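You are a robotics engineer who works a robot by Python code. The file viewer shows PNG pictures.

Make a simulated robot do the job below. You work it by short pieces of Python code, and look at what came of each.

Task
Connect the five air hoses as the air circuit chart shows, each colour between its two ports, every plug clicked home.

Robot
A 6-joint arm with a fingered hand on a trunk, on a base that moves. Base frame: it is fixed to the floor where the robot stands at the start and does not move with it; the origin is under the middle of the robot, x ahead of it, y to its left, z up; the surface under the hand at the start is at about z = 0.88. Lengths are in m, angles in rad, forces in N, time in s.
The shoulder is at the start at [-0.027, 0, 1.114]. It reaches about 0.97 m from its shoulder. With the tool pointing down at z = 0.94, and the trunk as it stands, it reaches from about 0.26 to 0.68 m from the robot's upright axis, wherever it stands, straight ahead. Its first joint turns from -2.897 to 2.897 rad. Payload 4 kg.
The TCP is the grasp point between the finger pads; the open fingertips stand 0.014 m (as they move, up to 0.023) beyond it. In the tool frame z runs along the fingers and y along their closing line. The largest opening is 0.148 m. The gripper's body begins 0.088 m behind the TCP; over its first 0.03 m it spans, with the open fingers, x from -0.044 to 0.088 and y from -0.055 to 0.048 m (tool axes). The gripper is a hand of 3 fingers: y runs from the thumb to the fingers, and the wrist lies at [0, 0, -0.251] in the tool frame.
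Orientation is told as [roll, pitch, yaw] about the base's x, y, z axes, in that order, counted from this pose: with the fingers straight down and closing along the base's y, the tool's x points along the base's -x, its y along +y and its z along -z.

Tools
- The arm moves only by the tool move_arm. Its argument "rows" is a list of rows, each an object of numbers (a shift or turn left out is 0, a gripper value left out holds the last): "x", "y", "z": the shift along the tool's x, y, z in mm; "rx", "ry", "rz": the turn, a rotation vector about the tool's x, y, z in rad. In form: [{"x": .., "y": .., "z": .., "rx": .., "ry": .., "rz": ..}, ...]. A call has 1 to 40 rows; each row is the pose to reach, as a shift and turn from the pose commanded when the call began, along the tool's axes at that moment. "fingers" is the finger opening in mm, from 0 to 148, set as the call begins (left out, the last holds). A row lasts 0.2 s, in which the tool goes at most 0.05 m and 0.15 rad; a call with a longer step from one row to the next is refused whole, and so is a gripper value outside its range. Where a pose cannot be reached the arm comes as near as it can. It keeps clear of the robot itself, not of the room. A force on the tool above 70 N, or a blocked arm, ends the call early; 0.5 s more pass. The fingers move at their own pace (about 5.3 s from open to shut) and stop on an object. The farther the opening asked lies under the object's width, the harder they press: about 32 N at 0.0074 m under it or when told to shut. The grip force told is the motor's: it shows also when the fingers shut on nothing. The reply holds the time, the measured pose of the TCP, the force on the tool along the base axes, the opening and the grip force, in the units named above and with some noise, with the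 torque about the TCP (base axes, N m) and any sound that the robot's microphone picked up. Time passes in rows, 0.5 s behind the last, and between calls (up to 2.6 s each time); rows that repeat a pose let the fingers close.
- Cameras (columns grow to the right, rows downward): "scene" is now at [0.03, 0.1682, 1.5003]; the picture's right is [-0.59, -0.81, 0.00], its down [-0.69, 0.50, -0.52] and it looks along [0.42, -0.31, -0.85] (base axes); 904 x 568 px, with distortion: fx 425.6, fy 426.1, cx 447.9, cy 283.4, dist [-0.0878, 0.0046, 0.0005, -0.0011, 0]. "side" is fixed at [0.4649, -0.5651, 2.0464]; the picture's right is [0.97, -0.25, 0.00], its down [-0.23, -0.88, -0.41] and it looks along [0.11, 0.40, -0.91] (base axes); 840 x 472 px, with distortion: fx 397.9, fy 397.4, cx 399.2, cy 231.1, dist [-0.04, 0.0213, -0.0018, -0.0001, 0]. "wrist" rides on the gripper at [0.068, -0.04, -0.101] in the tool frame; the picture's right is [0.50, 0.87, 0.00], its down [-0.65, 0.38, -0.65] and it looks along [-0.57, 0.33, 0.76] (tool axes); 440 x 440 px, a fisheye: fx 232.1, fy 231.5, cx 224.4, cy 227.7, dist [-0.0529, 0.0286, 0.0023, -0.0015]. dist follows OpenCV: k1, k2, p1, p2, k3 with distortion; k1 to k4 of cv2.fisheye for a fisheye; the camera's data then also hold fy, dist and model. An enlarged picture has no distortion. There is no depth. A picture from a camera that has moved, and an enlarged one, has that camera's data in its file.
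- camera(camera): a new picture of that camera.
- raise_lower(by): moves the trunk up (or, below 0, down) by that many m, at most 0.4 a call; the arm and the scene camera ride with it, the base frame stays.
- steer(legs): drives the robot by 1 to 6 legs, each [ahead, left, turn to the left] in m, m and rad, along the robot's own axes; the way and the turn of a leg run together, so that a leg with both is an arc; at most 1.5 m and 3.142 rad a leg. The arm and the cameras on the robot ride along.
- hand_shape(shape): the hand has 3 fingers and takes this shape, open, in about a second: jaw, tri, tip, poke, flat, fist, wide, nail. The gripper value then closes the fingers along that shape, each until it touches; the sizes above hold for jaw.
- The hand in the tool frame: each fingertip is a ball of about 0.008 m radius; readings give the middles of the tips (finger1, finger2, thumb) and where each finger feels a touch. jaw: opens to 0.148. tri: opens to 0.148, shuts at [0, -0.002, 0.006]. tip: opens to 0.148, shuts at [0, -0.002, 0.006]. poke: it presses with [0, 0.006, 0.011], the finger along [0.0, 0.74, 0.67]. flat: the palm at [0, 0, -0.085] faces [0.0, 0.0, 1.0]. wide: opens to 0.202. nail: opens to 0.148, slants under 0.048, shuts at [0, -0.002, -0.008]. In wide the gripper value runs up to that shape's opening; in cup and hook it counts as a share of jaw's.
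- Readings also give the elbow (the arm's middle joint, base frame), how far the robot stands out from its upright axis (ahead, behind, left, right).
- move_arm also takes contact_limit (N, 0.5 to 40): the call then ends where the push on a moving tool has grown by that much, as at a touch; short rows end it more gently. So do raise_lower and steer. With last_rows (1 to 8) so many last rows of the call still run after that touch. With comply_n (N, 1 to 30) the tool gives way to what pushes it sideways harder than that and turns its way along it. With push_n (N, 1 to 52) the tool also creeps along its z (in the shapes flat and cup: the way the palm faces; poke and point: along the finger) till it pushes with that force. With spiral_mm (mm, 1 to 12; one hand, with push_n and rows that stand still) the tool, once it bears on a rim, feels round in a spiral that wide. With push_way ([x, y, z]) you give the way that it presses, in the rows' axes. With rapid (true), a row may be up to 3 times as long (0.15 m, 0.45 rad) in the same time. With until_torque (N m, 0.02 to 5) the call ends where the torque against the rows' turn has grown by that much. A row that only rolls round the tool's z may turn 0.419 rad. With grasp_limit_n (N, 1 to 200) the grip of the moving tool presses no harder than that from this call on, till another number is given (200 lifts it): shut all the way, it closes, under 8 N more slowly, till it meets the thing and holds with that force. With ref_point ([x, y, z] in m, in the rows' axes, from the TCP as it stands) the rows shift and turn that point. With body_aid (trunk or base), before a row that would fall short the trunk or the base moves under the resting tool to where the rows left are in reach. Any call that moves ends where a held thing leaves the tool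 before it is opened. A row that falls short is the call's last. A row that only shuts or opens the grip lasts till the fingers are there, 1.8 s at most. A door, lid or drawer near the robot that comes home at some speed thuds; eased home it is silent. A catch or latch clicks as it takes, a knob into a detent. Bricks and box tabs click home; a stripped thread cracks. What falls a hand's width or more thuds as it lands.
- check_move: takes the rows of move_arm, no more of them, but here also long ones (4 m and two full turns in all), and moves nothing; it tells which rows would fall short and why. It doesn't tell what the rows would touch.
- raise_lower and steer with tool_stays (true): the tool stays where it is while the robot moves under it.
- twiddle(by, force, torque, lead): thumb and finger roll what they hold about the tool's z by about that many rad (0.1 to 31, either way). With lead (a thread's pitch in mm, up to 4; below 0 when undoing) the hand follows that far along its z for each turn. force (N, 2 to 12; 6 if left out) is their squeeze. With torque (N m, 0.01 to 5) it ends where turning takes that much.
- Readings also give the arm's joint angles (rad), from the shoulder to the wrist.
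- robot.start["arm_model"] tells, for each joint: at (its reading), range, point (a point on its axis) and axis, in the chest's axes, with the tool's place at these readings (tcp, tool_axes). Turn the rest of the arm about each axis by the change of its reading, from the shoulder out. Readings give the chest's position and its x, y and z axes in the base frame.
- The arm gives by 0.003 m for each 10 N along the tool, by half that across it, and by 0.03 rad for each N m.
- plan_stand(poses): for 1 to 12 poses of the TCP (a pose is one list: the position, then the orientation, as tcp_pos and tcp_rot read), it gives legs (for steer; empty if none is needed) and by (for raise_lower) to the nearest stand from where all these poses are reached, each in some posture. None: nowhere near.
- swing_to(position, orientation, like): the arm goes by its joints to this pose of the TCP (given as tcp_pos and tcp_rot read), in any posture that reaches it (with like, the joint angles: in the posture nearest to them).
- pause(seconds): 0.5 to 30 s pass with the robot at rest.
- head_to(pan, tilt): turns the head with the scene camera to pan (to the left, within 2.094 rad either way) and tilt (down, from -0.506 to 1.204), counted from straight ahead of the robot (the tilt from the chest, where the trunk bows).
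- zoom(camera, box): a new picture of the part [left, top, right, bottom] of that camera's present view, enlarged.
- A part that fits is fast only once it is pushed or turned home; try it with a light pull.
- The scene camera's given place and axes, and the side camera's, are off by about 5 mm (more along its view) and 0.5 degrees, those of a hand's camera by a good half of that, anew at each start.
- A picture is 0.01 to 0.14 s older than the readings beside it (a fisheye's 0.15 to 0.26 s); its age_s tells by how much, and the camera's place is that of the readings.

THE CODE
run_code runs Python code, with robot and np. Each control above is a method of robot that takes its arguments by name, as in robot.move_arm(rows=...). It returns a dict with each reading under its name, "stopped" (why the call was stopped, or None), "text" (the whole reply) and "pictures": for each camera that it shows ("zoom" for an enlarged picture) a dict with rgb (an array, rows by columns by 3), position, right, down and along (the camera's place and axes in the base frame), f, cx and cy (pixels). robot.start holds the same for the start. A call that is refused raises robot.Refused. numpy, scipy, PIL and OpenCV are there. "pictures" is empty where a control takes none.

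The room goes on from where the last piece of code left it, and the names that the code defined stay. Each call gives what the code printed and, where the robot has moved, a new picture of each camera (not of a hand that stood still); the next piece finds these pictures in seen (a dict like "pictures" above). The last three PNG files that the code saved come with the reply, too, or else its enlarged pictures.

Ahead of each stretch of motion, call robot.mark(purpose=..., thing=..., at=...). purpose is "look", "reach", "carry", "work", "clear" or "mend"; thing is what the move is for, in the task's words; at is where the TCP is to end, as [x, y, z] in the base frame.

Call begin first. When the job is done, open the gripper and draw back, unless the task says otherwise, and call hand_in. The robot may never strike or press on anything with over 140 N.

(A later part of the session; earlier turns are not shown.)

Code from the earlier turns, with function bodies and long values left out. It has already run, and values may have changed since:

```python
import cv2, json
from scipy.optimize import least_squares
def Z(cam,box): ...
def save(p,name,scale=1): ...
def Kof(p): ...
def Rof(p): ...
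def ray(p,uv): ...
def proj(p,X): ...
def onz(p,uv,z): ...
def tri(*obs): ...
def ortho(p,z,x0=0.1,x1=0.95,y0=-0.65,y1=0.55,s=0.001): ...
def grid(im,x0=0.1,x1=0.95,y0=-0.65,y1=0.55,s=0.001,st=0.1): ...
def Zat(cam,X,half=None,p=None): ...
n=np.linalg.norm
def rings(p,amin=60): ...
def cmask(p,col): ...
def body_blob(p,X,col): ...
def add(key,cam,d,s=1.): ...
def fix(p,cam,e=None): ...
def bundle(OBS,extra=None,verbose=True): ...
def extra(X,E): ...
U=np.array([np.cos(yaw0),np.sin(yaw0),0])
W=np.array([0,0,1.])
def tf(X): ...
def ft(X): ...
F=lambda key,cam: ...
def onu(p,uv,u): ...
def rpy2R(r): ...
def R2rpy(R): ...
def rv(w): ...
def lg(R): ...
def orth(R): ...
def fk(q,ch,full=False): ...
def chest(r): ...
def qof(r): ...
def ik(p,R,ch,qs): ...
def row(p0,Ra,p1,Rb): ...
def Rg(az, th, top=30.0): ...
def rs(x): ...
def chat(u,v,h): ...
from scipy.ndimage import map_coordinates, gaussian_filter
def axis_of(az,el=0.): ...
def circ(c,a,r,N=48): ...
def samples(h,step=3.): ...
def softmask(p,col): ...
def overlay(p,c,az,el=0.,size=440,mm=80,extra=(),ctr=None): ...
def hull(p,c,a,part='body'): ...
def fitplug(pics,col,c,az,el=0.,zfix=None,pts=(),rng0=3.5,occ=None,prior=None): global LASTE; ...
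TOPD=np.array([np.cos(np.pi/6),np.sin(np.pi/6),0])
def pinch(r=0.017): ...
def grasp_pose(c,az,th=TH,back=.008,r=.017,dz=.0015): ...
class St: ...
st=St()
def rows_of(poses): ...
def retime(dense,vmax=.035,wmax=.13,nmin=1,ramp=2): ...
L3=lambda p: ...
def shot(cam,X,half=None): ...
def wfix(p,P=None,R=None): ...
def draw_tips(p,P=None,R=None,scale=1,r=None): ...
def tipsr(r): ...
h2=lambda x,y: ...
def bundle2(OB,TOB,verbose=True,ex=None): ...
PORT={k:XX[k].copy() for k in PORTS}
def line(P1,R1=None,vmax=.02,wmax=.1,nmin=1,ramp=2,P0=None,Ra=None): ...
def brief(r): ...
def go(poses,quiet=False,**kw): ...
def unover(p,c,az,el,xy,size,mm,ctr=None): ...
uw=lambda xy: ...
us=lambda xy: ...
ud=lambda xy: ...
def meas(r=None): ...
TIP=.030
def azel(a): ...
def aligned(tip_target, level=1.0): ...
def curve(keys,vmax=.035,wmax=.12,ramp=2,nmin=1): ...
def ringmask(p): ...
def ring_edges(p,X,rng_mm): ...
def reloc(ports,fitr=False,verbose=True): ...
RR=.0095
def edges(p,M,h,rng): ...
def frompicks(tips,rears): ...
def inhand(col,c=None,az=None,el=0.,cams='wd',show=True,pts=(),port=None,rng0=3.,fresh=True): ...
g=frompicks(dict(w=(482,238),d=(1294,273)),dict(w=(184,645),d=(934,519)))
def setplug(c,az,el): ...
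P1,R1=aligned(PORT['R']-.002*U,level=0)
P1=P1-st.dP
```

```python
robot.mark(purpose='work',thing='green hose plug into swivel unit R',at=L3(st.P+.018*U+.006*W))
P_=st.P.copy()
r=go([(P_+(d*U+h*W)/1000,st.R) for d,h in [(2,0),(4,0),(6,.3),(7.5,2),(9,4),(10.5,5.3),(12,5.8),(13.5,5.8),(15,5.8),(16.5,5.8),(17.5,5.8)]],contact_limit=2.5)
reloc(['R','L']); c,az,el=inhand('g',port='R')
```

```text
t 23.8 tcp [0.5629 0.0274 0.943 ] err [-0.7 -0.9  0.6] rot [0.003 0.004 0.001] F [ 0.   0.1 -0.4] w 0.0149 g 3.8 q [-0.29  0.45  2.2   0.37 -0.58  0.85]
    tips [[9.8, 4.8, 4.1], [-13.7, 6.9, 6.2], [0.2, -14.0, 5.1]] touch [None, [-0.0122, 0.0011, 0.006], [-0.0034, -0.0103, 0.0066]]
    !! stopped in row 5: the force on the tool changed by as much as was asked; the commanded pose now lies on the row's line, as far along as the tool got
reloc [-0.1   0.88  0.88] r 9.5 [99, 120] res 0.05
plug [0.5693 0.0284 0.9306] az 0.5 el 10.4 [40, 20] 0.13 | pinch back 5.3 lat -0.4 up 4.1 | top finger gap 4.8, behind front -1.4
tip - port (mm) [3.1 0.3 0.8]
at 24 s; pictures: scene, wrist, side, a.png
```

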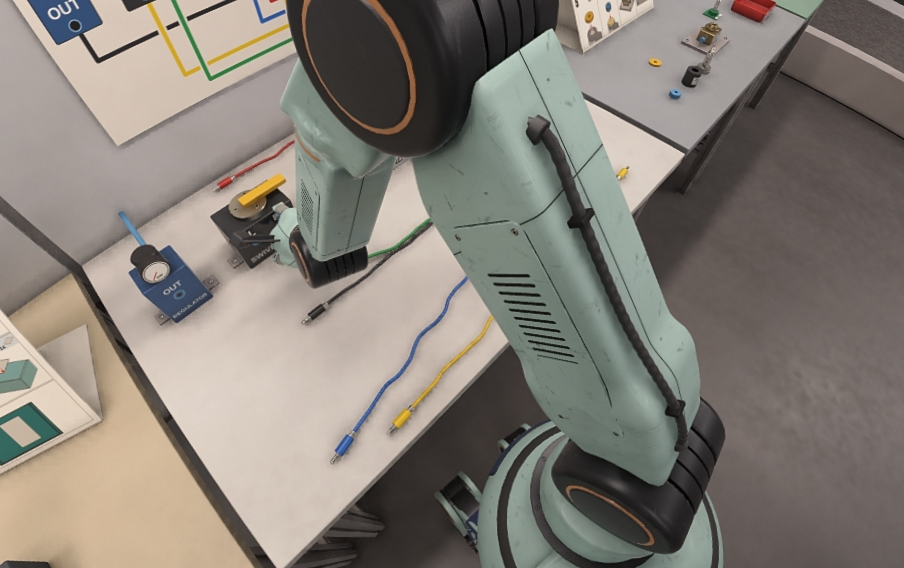

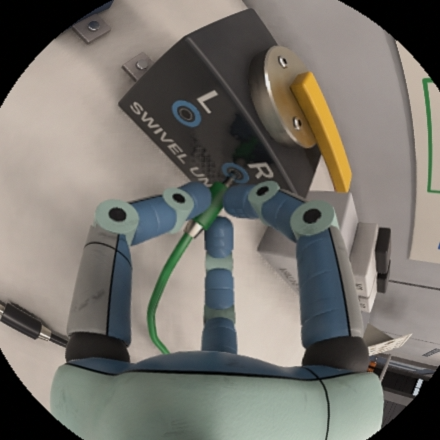

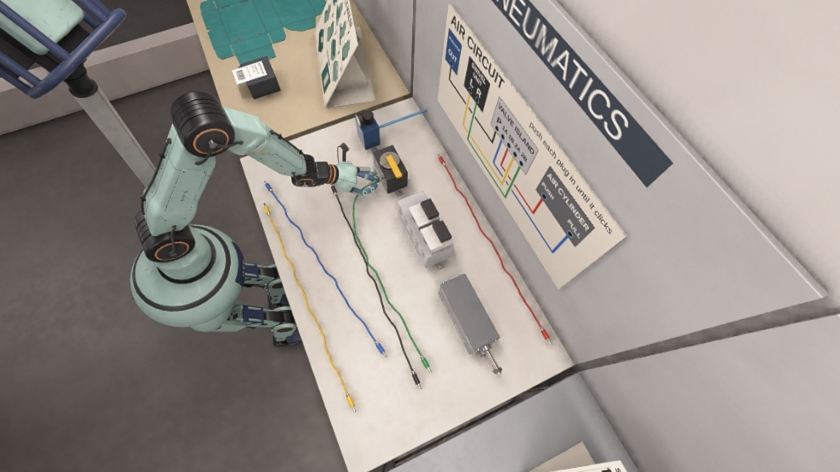

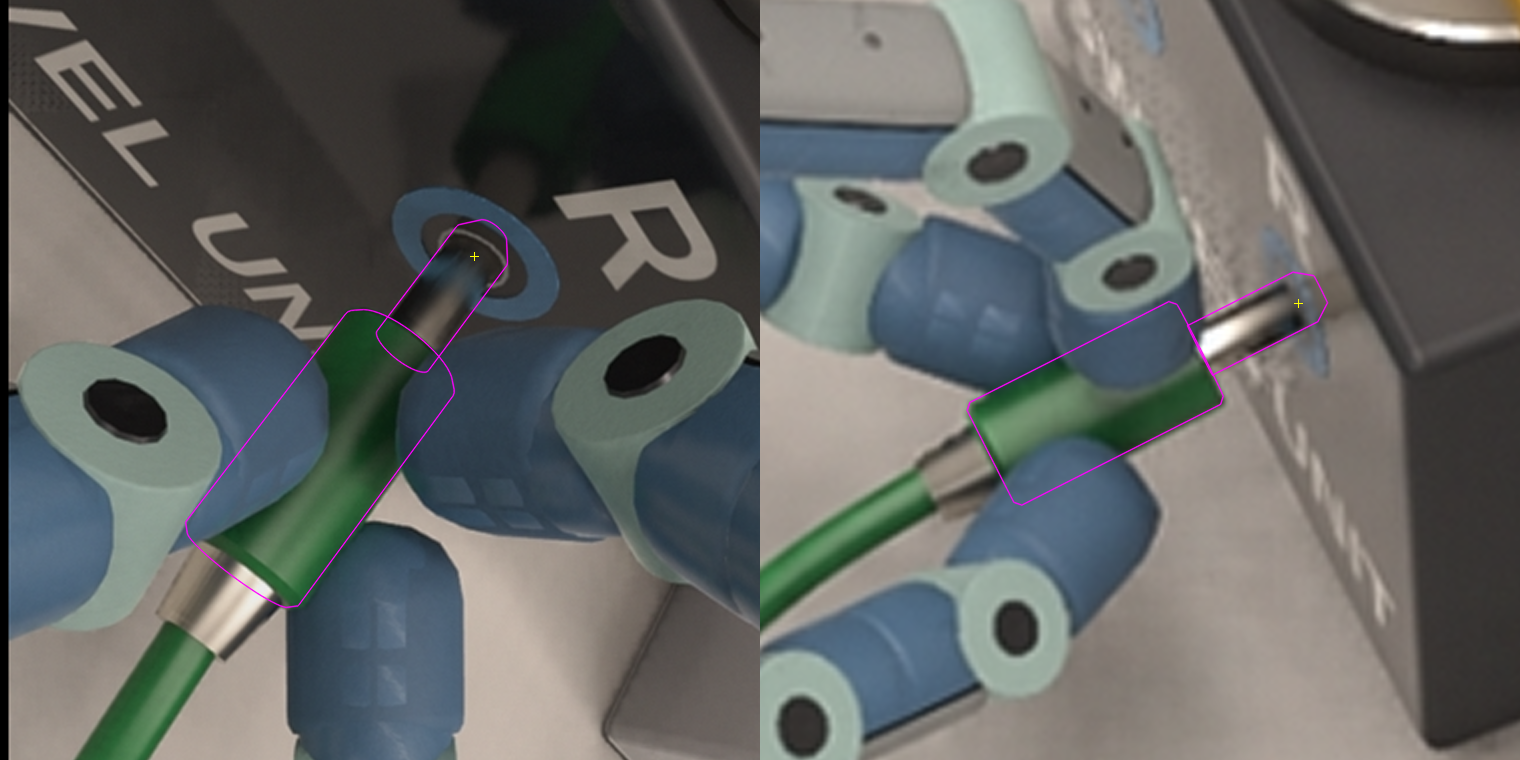

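```python
P1,R1=aligned(PORT['R']+.003*U,level=1); P1=P1-st.dP
r=go(line(P1,R1,vmax=.004,wmax=.07,ramp=1))
reloc(['R','L']); c,az,el=inhand('g',port='R')
if abs(el)<3 and abs(az)<3:
    P_=st.P.copy()
    r=go([(P_+d*U/1000,st.R) for d in [1,2,3,4,5,6,7,8]],contact_limit=2.5)
    reloc(['R','L']); c,az,el=inhand('g',port='R')
```

```text
t 25.1 tcp [0.5647 0.0287 0.9479] err [-0.6  0.4  0.1] rot [0.003 0.001 0.004] F [-1.  -0.4 -0.1] w 0.0145 g 2.9 q [-0.29  0.4   2.09  0.75 -0.29  0.45]
    tips [[9.8, 4.8, 4.1], [-13.7, 6.9, 6.2], [0.2, -14.0, 5.1]] touch [None, [-0.0122, 0.0011, 0.0057], [-0.0039, -0.0105, 0.0081]]
reloc [ 0.12  1.62 -0.06] r 9.5 [59, 115] res 0.07
plug [0.5698 0.0287 0.9341] az 2.7 el 8.1 [51, 19] 0.2 | pinch back 5.4 lat -1.0 up 5.1 | top finger gap 3.8, behind front -3.0
tip - port (mm) [3.7 1.7 3.2]
at 25 s; pictures: scene, wrist, side, a.png
```

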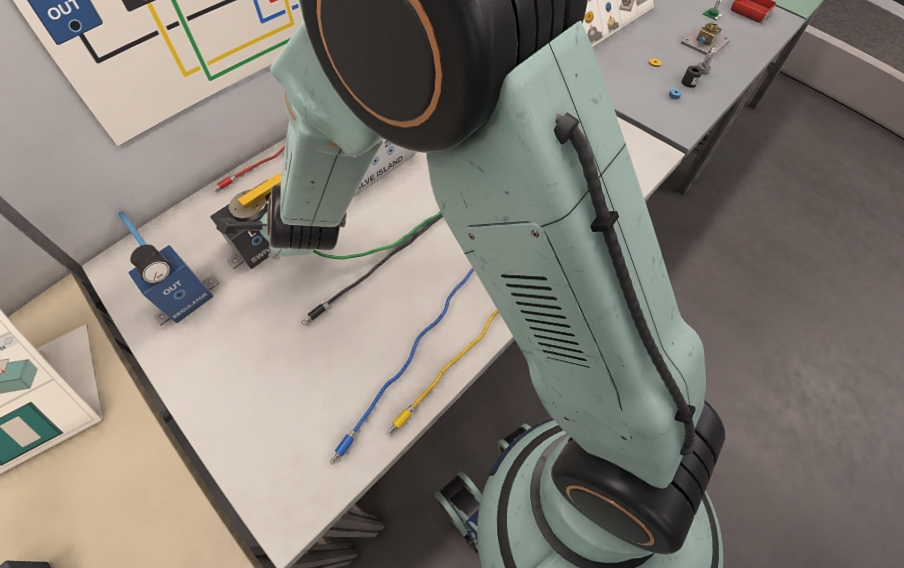

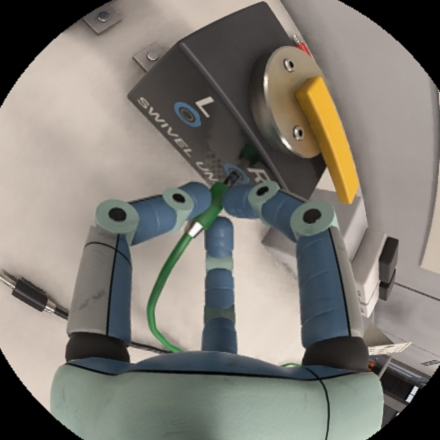

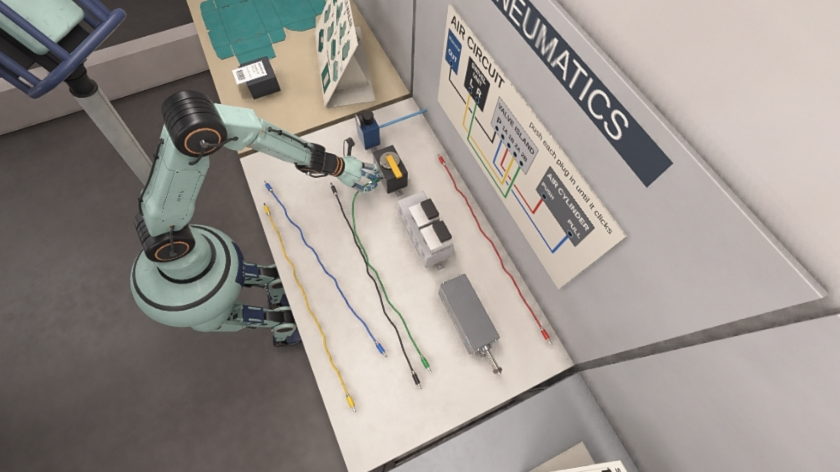

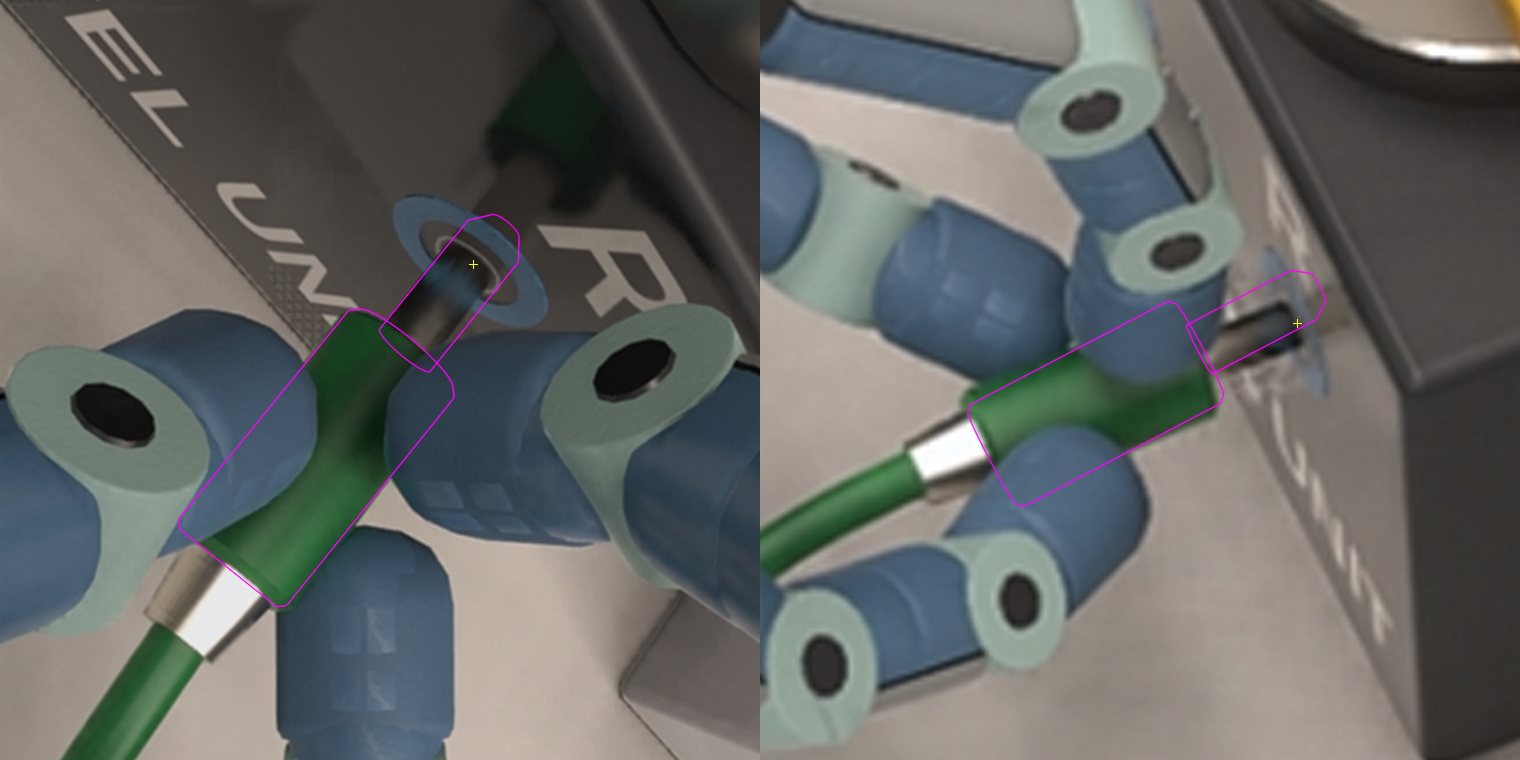

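```python
def fromrear(rears,port):
    P=st.P+st.dP; pd=dict(w=fix(wfix(st.wraw,P),'wrist'),s=st.pics[1],d=st.pics[2])
    b,e=tri(*[(pd[k],st.un[k](xy)) for k,xy in rears.items()]); a=(PORT[port]-b)/n(PORT[port]-b)
    print('rear-port',(tf(b-PORT[port])*1e3).round(1),np.round(np.array(e)*1e3,2),'azel',np.round(azel(a),1),'depth %.1f'%(52-n(PORT[port]-b)*1e3))
    g=(b+.022*a,)+azel(a); setplug(*g); return g
g=fromrear(dict(w=(178,636),d=(914,474)),'R')
def view(port,ports=None,scene=False):
    if ports: reloc(ports)
    P=st.P+st.dP; c=P+st.R@st.ct; az,el=azel(st.R@st.at); a=axis_of(az,el)
    st.wraw=Z('wrist',[165,130,295,260]); Wp=fix(wfix(st.wraw,P),'wrist'); Sp=fix(shot('scene',c),'scene'); Dp=fix(shot('side',c),'side'); st.pics=(Wp,Sp,Dp)
    ex=([PORT[port]] if port else [])+[c-.022*a]
    st.un=dict(w=lambda xy:unover(Wp,c,az,el,xy,760,75,c+.010*a),s=lambda xy:unover(Sp,c,az,el,np.array(xy)-[1520,0],380,90),d=lambda xy:unover(Dp,c,az,el,np.array(xy)-[760,0],760,90))
    save(np.hstack([overlay(Wp,c,az,el,size=760,mm=75,extra=ex,ctr=c+.010*a),overlay(Dp,c,az,el,size=760,mm=90,extra=ex)]+([np.vstack([overlay(Sp,c,az,el,size=380,mm=90,extra=ex),np.zeros((380,380,3),np.uint8)])] if scene else [])),'a.png')
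    if port: print('predicted tip - port',(tf(c+TIP*a-PORT[port])*1000).round(1),'azel',round(az,1),round(el,1))
if abs(g[1])<3 and abs(g[2])<3:
    P_=st.P.copy()
    r=go([(P_+d*U/1000,st.R) for d in [1,2,3,4,5,6,7,8]],contact_limit=2.5)
    view('R',['R','L'])
```

```text
rear-port [-48.7   0.5  -1.5] [0.5 0.5] azel [-0.6  1.7] depth 3.3
t 27.0 tcp [0.5744 0.0292 0.9488] err [1.  0.9 1. ] rot [0.004 0.004 0.004] F [-1.  -1.6  0.3] w 0.0142 g 2.9 q [-0.28  0.42  2.06  0.78 -0.28  0.42]
    tips [[9.8, 4.8, 4.1], [-10.1, 5.9, 5.6], [0.2, -11.8, 4.5]] touch [[0.0282, 0.0148, -0.0009], [-0.0114, 0.001, 0.0133], None]
reloc [-0.84  1.04  0.55] r 9.5 [38, 111] res 0.06
predicted tip - port [10.4 -0.6  0.7] azel -0.6 1.7
at 27 s; pictures: scene, wrist, side, a.png
```

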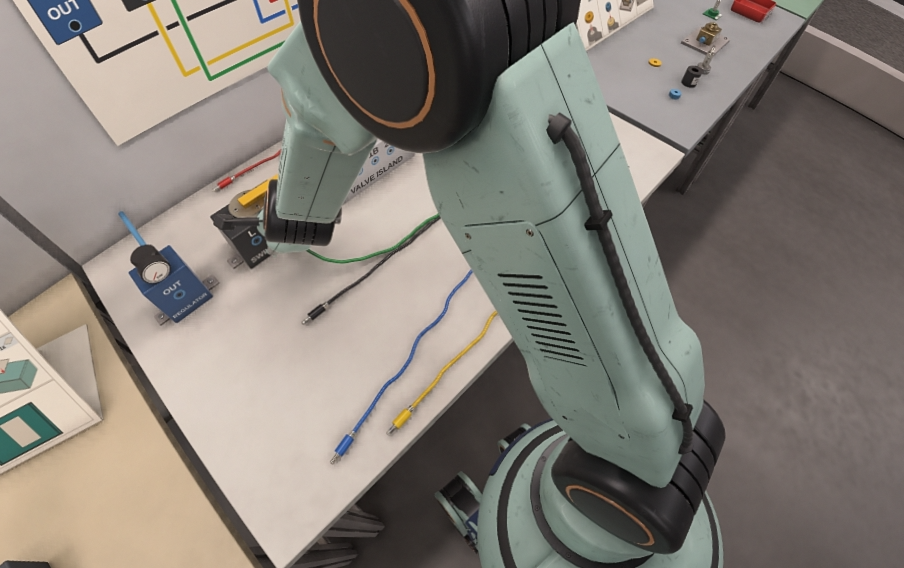

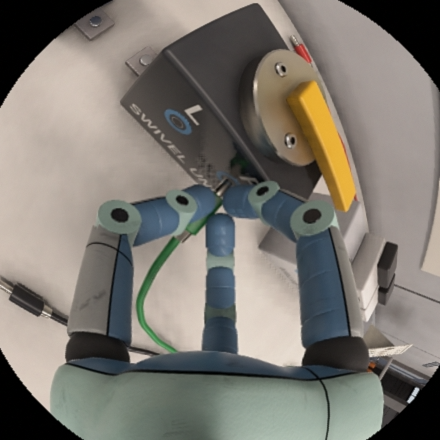

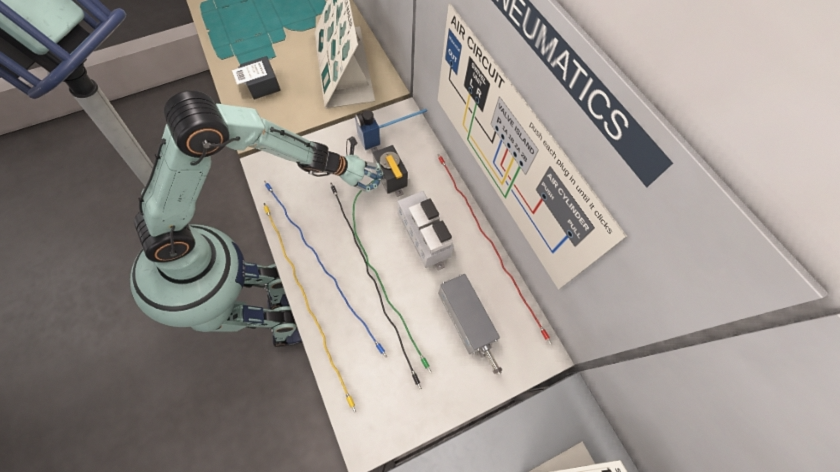

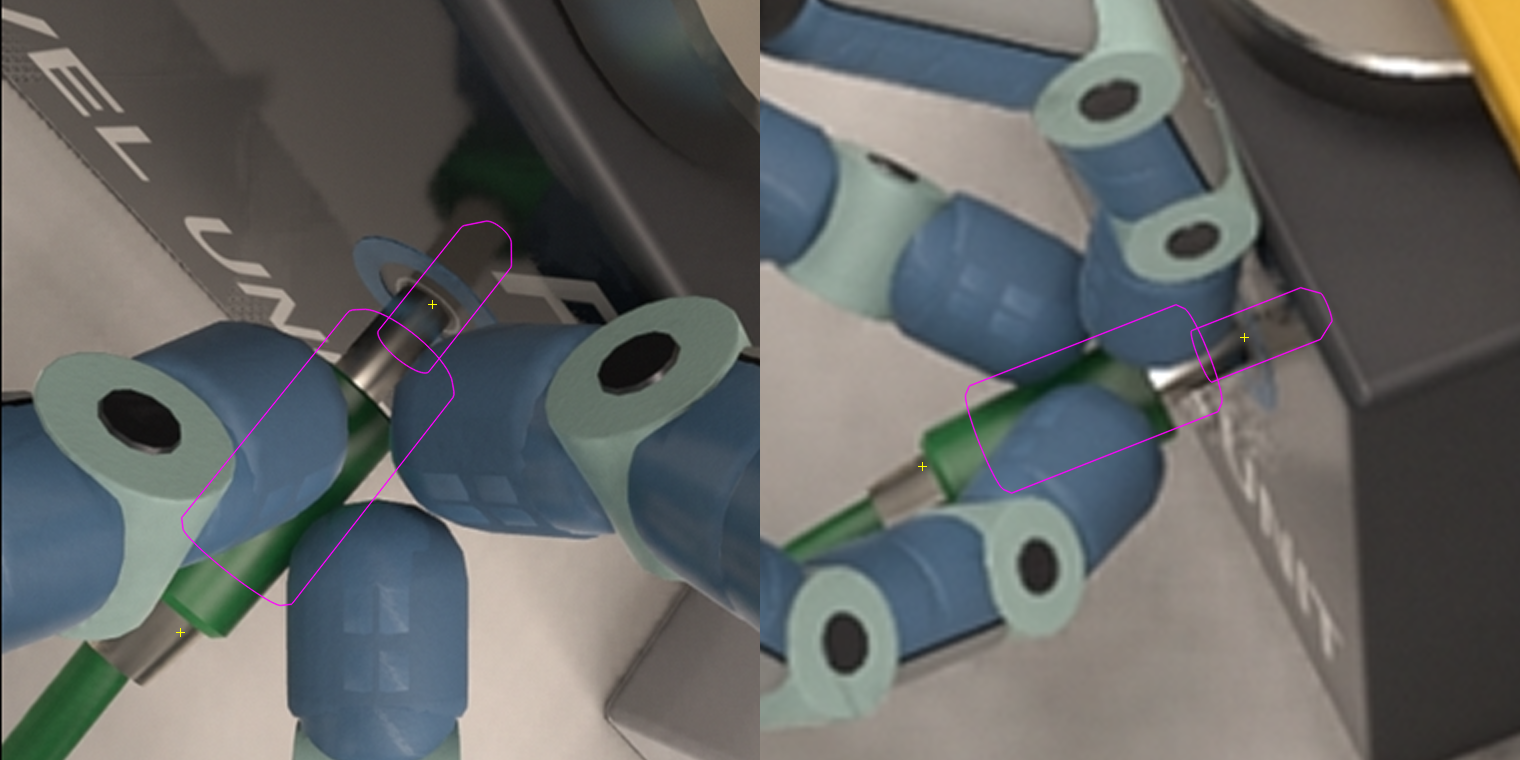

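```python
g=fromrear(dict(w=(112,660),d=(876,511)),'R')
view('R')
for t in st.last['fingertips']+st.last['touch'][:2]: print((tf(st.P+st.dP+st.R@np.array(t)-PORT['R'])*1e3).round(1))
print(azel(st.R[:,2]))
save(Z('wrist',[190,145,264,219]),'b.png',2)
```

```text
rear-port [-47.6   0.3  -7.3] [0.24 0.24] azel [-0.3  8.7] depth 3.9
predicted tip - port [ 3.8 -0.   0.6] azel -0.3 8.7
[-12.4   0.5  17.5]
[-25.   -9.2   5.3]
[-23.1  11.2   5.8]
[-0.3 -0.1 35.3]
[-22.   -6.2  -2.8]
(np.float64(-8.367893586578127), np.float64(-47.46481548447314))
at 27 s; pictures: a.png, b.png
```

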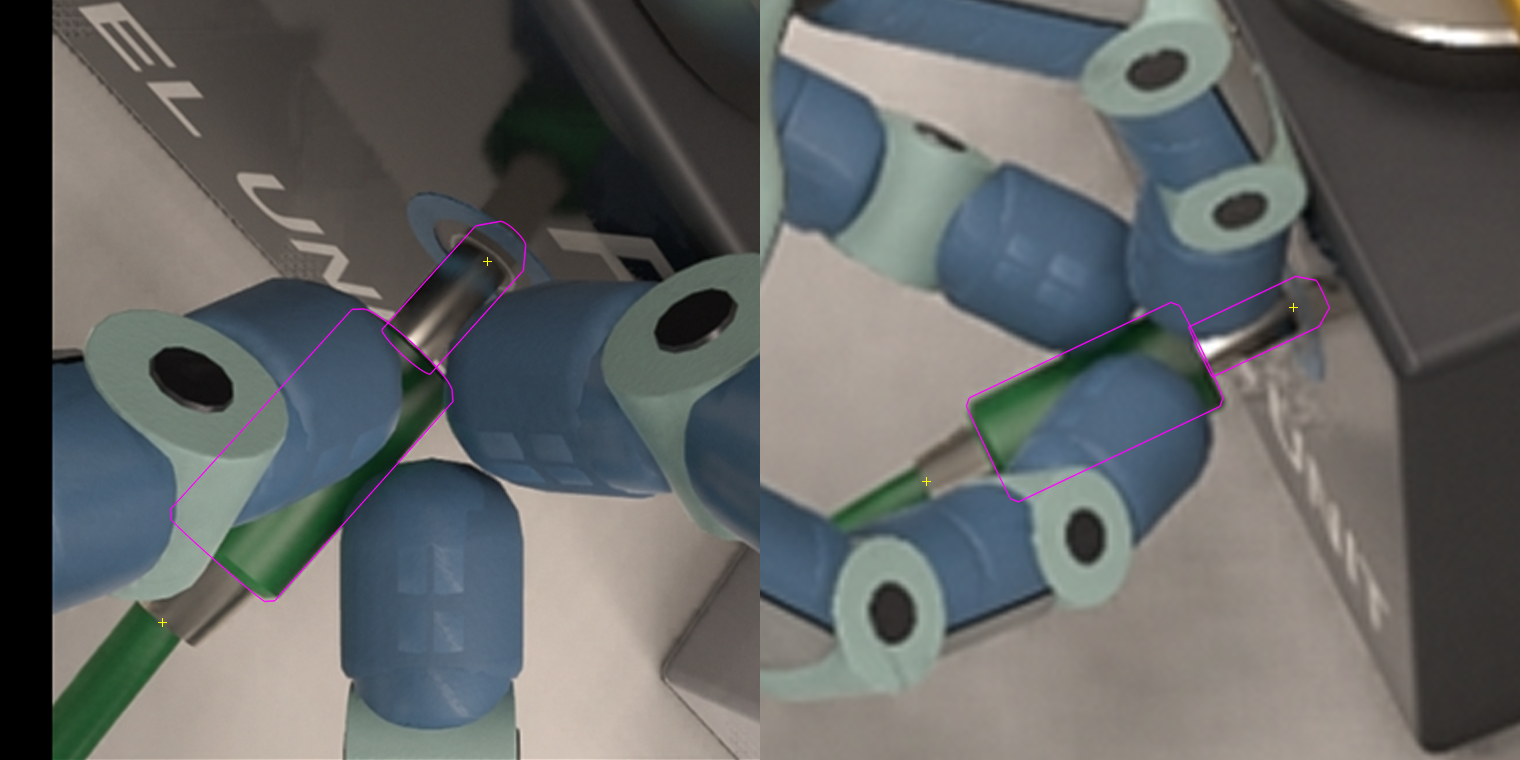

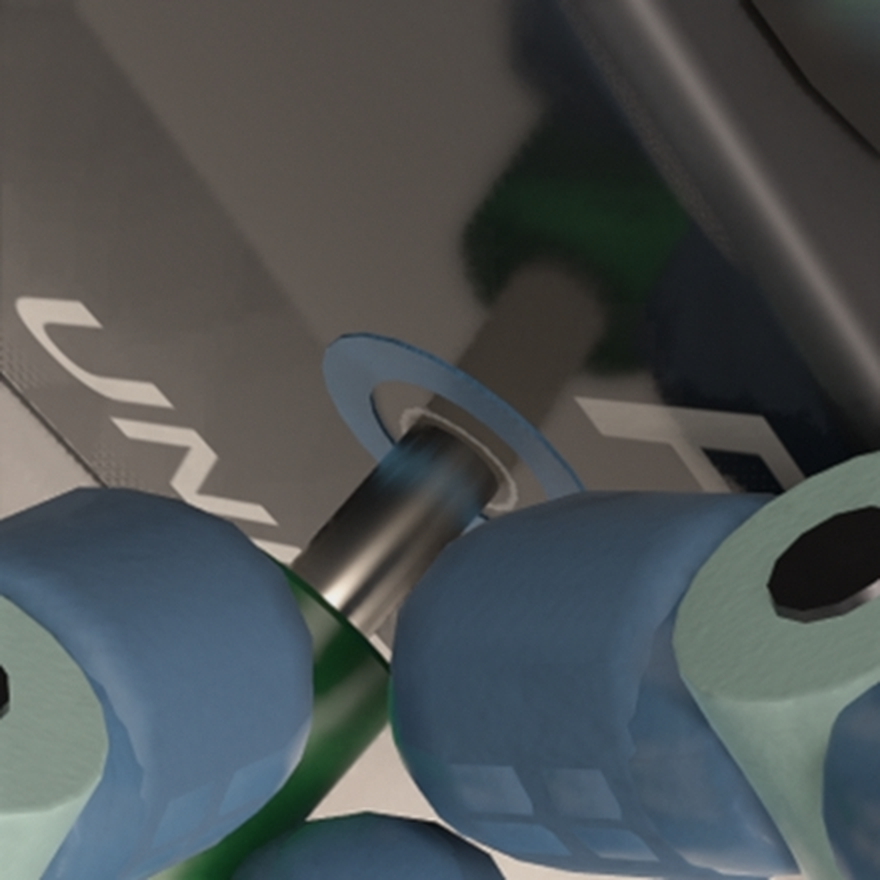

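```python
TH2=72.
def tripod_pose(port,depth,el,az=0.,s=-.0075,th=TH2,haz=0.):
    a=axis_of(az,el); ctr=PORT[port]+(depth-TIP+s)*a; R=Rg(haz,th); return ctr-R@np.array([0,0,.0055]),R
P2,R2=tripod_pose('R',.0039,8.0)
robot.mark(purpose='reach',thing='green hose plug: firm grip to press it home',at=L3(P2))
cw=st.P+st.dP+st.R@st.ct
P_,R_=st.P.copy(),st.R.copy()
ps=[(P_+(-.5*U+.5*W)/1000,R_),(P_+(-4*U+1*W)/1000,R_)]+line(P2-st.dP,R2,vmax=.006,wmax=.1,ramp=1,P0=P_+(-4*U+1*W)/1000)
r=go(ps,fingers=24)
reloc(['R','L']); setplug(cw,g[1],g[2]); view('R')
```

```text
t 29.9 tcp [0.5578 0.027  0.9335] err [-0.2 -0.3  1.9] rot [ 0.001 -0.     0.002] F [-0.2 -0.3  0.1] w 0.0233 g 0.1 q [-0.23  0.64  2.3   0.06 -1.21  1.01]
    tips [[18.0, 12.4, 6.3], [-17.3, 10.6, 5.9], [-0.2, -19.6, 6.4]] touch None
reloc [0.   1.61 1.42] r 9.5 [57, 120] res 0.05
predicted tip - port [ 3.8 -0.   0.6] azel -0.3 8.7
at 30 s; pictures: scene, wrist, side, a.png
```

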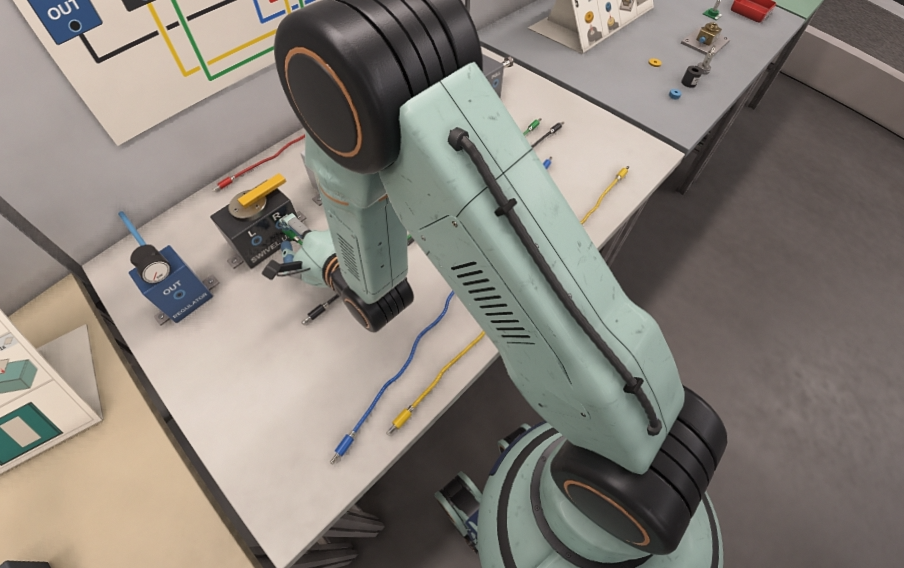

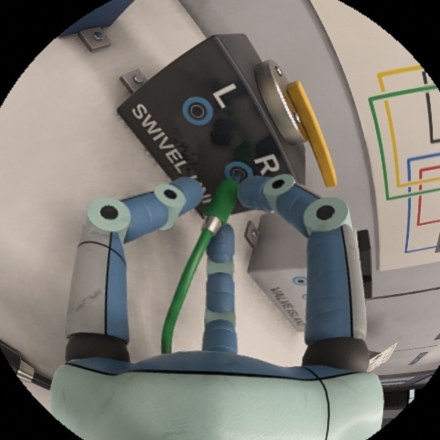

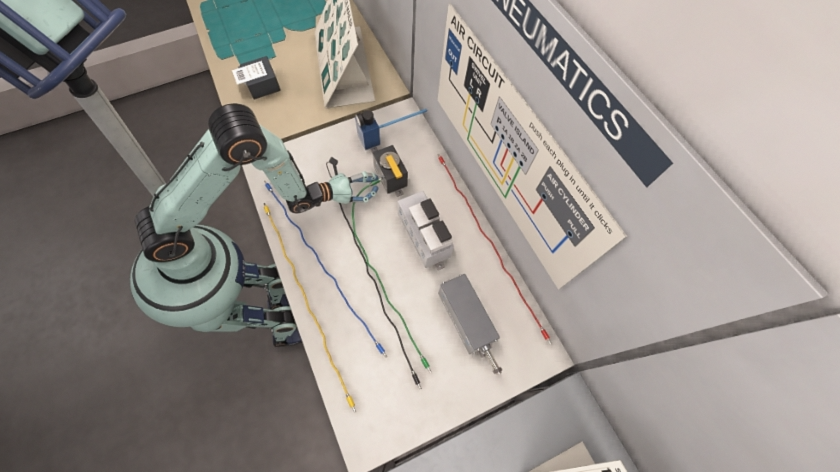

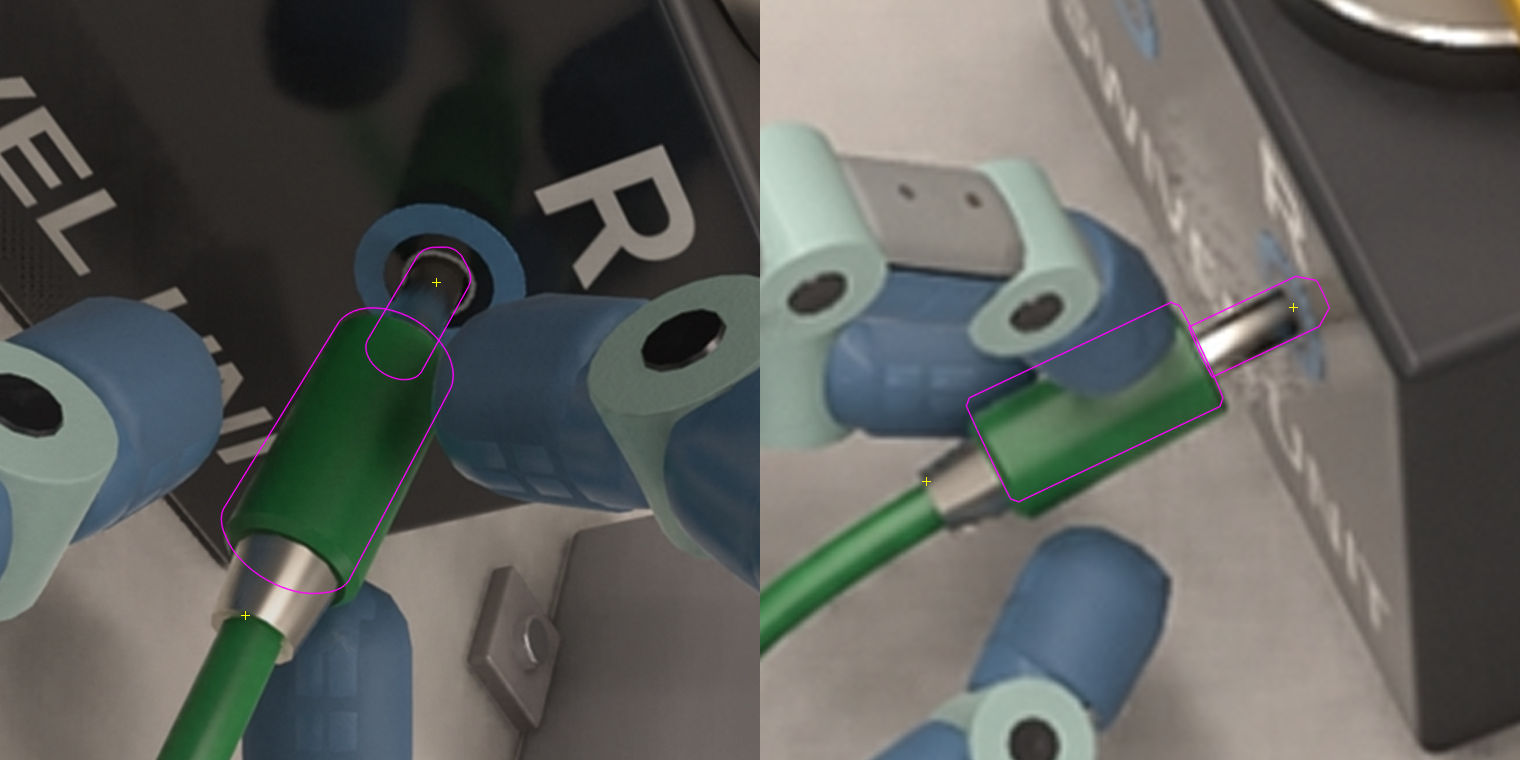

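```python
P3,R3=tripod_pose('R',.0039,0.)
robot.mark(purpose='work',thing='press green hose plug home in swivel unit R',at=L3(P3+.012*U))
r=go(line(P3-st.dP,R3,vmax=.002,ramp=0,nmin=3)+[(P3-st.dP,R3)],fingers=0,grasp_limit_n=20)
reloc(['R','L']); setplug(PORT['R']+(.0039-TIP)*U,0,0); view('R'); print(r['wrist_torque'])
for t in st.last['fingertips']+[t for t in st.last.get('touch',[]) if t]: print((tf(st.P+st.dP+st.R@np.array(t)-PORT['R'])*1e3).round(1))
```

```text
t 31.1 tcp [0.5568 0.0279 0.9364] err [-0.1  1.1  1. ] rot [ 0.001 -0.001  0.004] F [-0.6  0.9  0.9] w 0.009 g 14.2 q [-0.22  0.64  2.31  0.06 -1.2   1.01]
    tips [[9.5, 4.4, 4.5], [-12.7, 8.0, 6.9], [0.0, -10.7, 5.7]] touch [[0.0053, 0.0038, 0.008], [-0.008, 0.0043, 0.0047], [-0.0014, -0.006, 0.0053]]
reloc [0.25 1.91 0.5 ] r 9.5 [73, 119] res 0.06
predicted tip - port [3.9 0.  0. ] azel 0.0 0.0
[-0.02, -0.03, 0.03]
[-31.1   1.2   9.3]
[-34.2 -13.   -8. ]
[-34.8   9.6  -6.1]
[-29.   -0.3   4.5]
[-35.6  -7.4  -5.2]
[-34.8   4.8  -4.9]
at 31 s; pictures: scene, wrist, side, a.png
```

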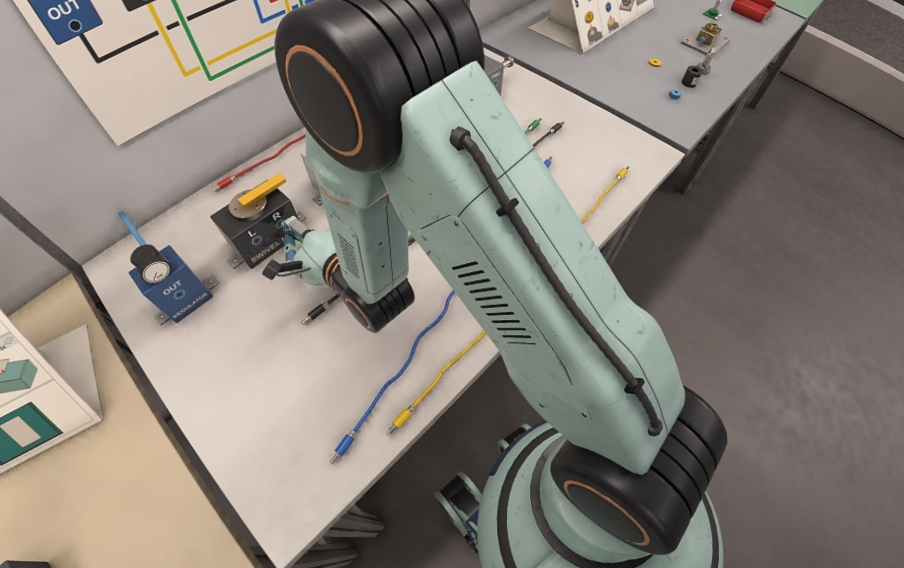

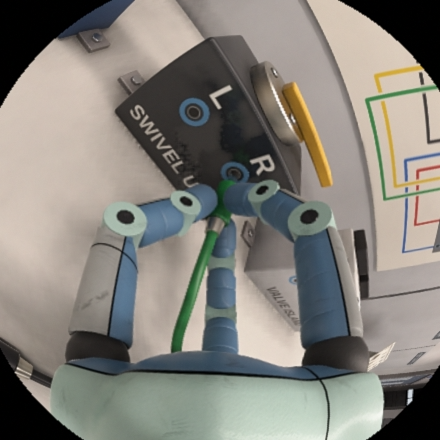

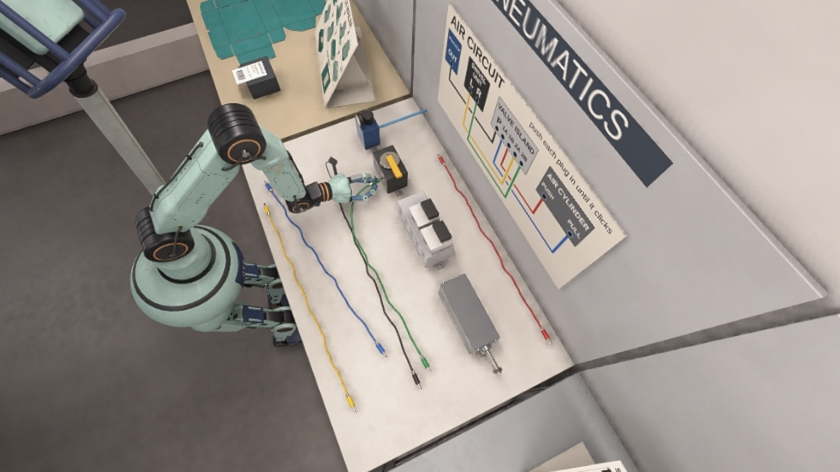

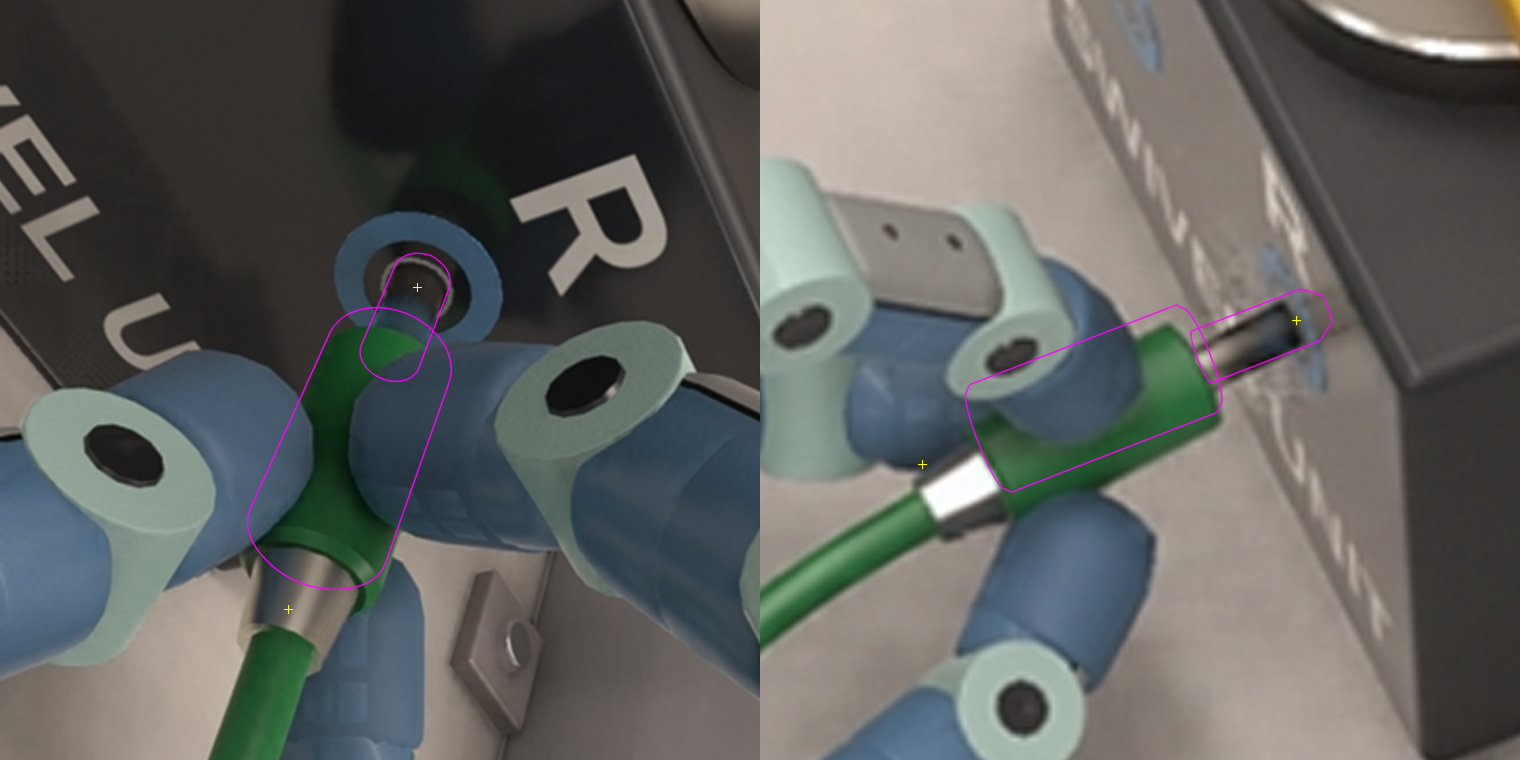

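```python
g=fromrear(dict(w=(281,638),d=(931,506)),'R')
off=(g[0]-.0075*axis_of(g[1],g[2]))-PORT['R']; off-=U*(off@U); print(tf(off))
P_=st.P-off
r=go([(st.P-off*.6,st.R)]+[(P_+d*U/1000,st.R) for d in [.5,2,4,6,8,10,12,14,16,18]],contact_limit=14)
P4=st.P.copy(); reloc(['R','L']); setplug(PORT['R']+(.016-TIP)*U,0,0); view('R'); print('advance',tf(st.P-P_))
```

```text
rear-port [-48.4  -3.5  -3.2] [0.42 0.42] azel [4.2 3.8] depth 3.4
[ 0.     -0.0025 -0.0023]
t 33.8 tcp [0.5707 0.0309 0.9383] err [-4.2  1.6  0.6] rot [-0.001  0.001  0.001] F [-9.6  0.2  0.2] w 0.009 g 20.1 q [-0.23  0.64  2.26  0.07 -1.16  1.  ]
    tips [[9.0, 5.1, 5.4], [-12.6, 7.3, 4.9], [0.0, -9.6, 6.1]] touch [[0.0046, 0.004, 0.007], [-0.009, 0.0049, 0.0053], [-0.0006, -0.0063, 0.0052]]
    !! heard: snap
reloc [-5.38  1.81  0.79] r 9.5 [16, 120] res 0.03
predicted tip - port [16.  0.  0.] azel 0.0 0.0
advance [ 0.018 -0.     0.   ]
at 34 s; pictures: scene, wrist, side, a.png
```

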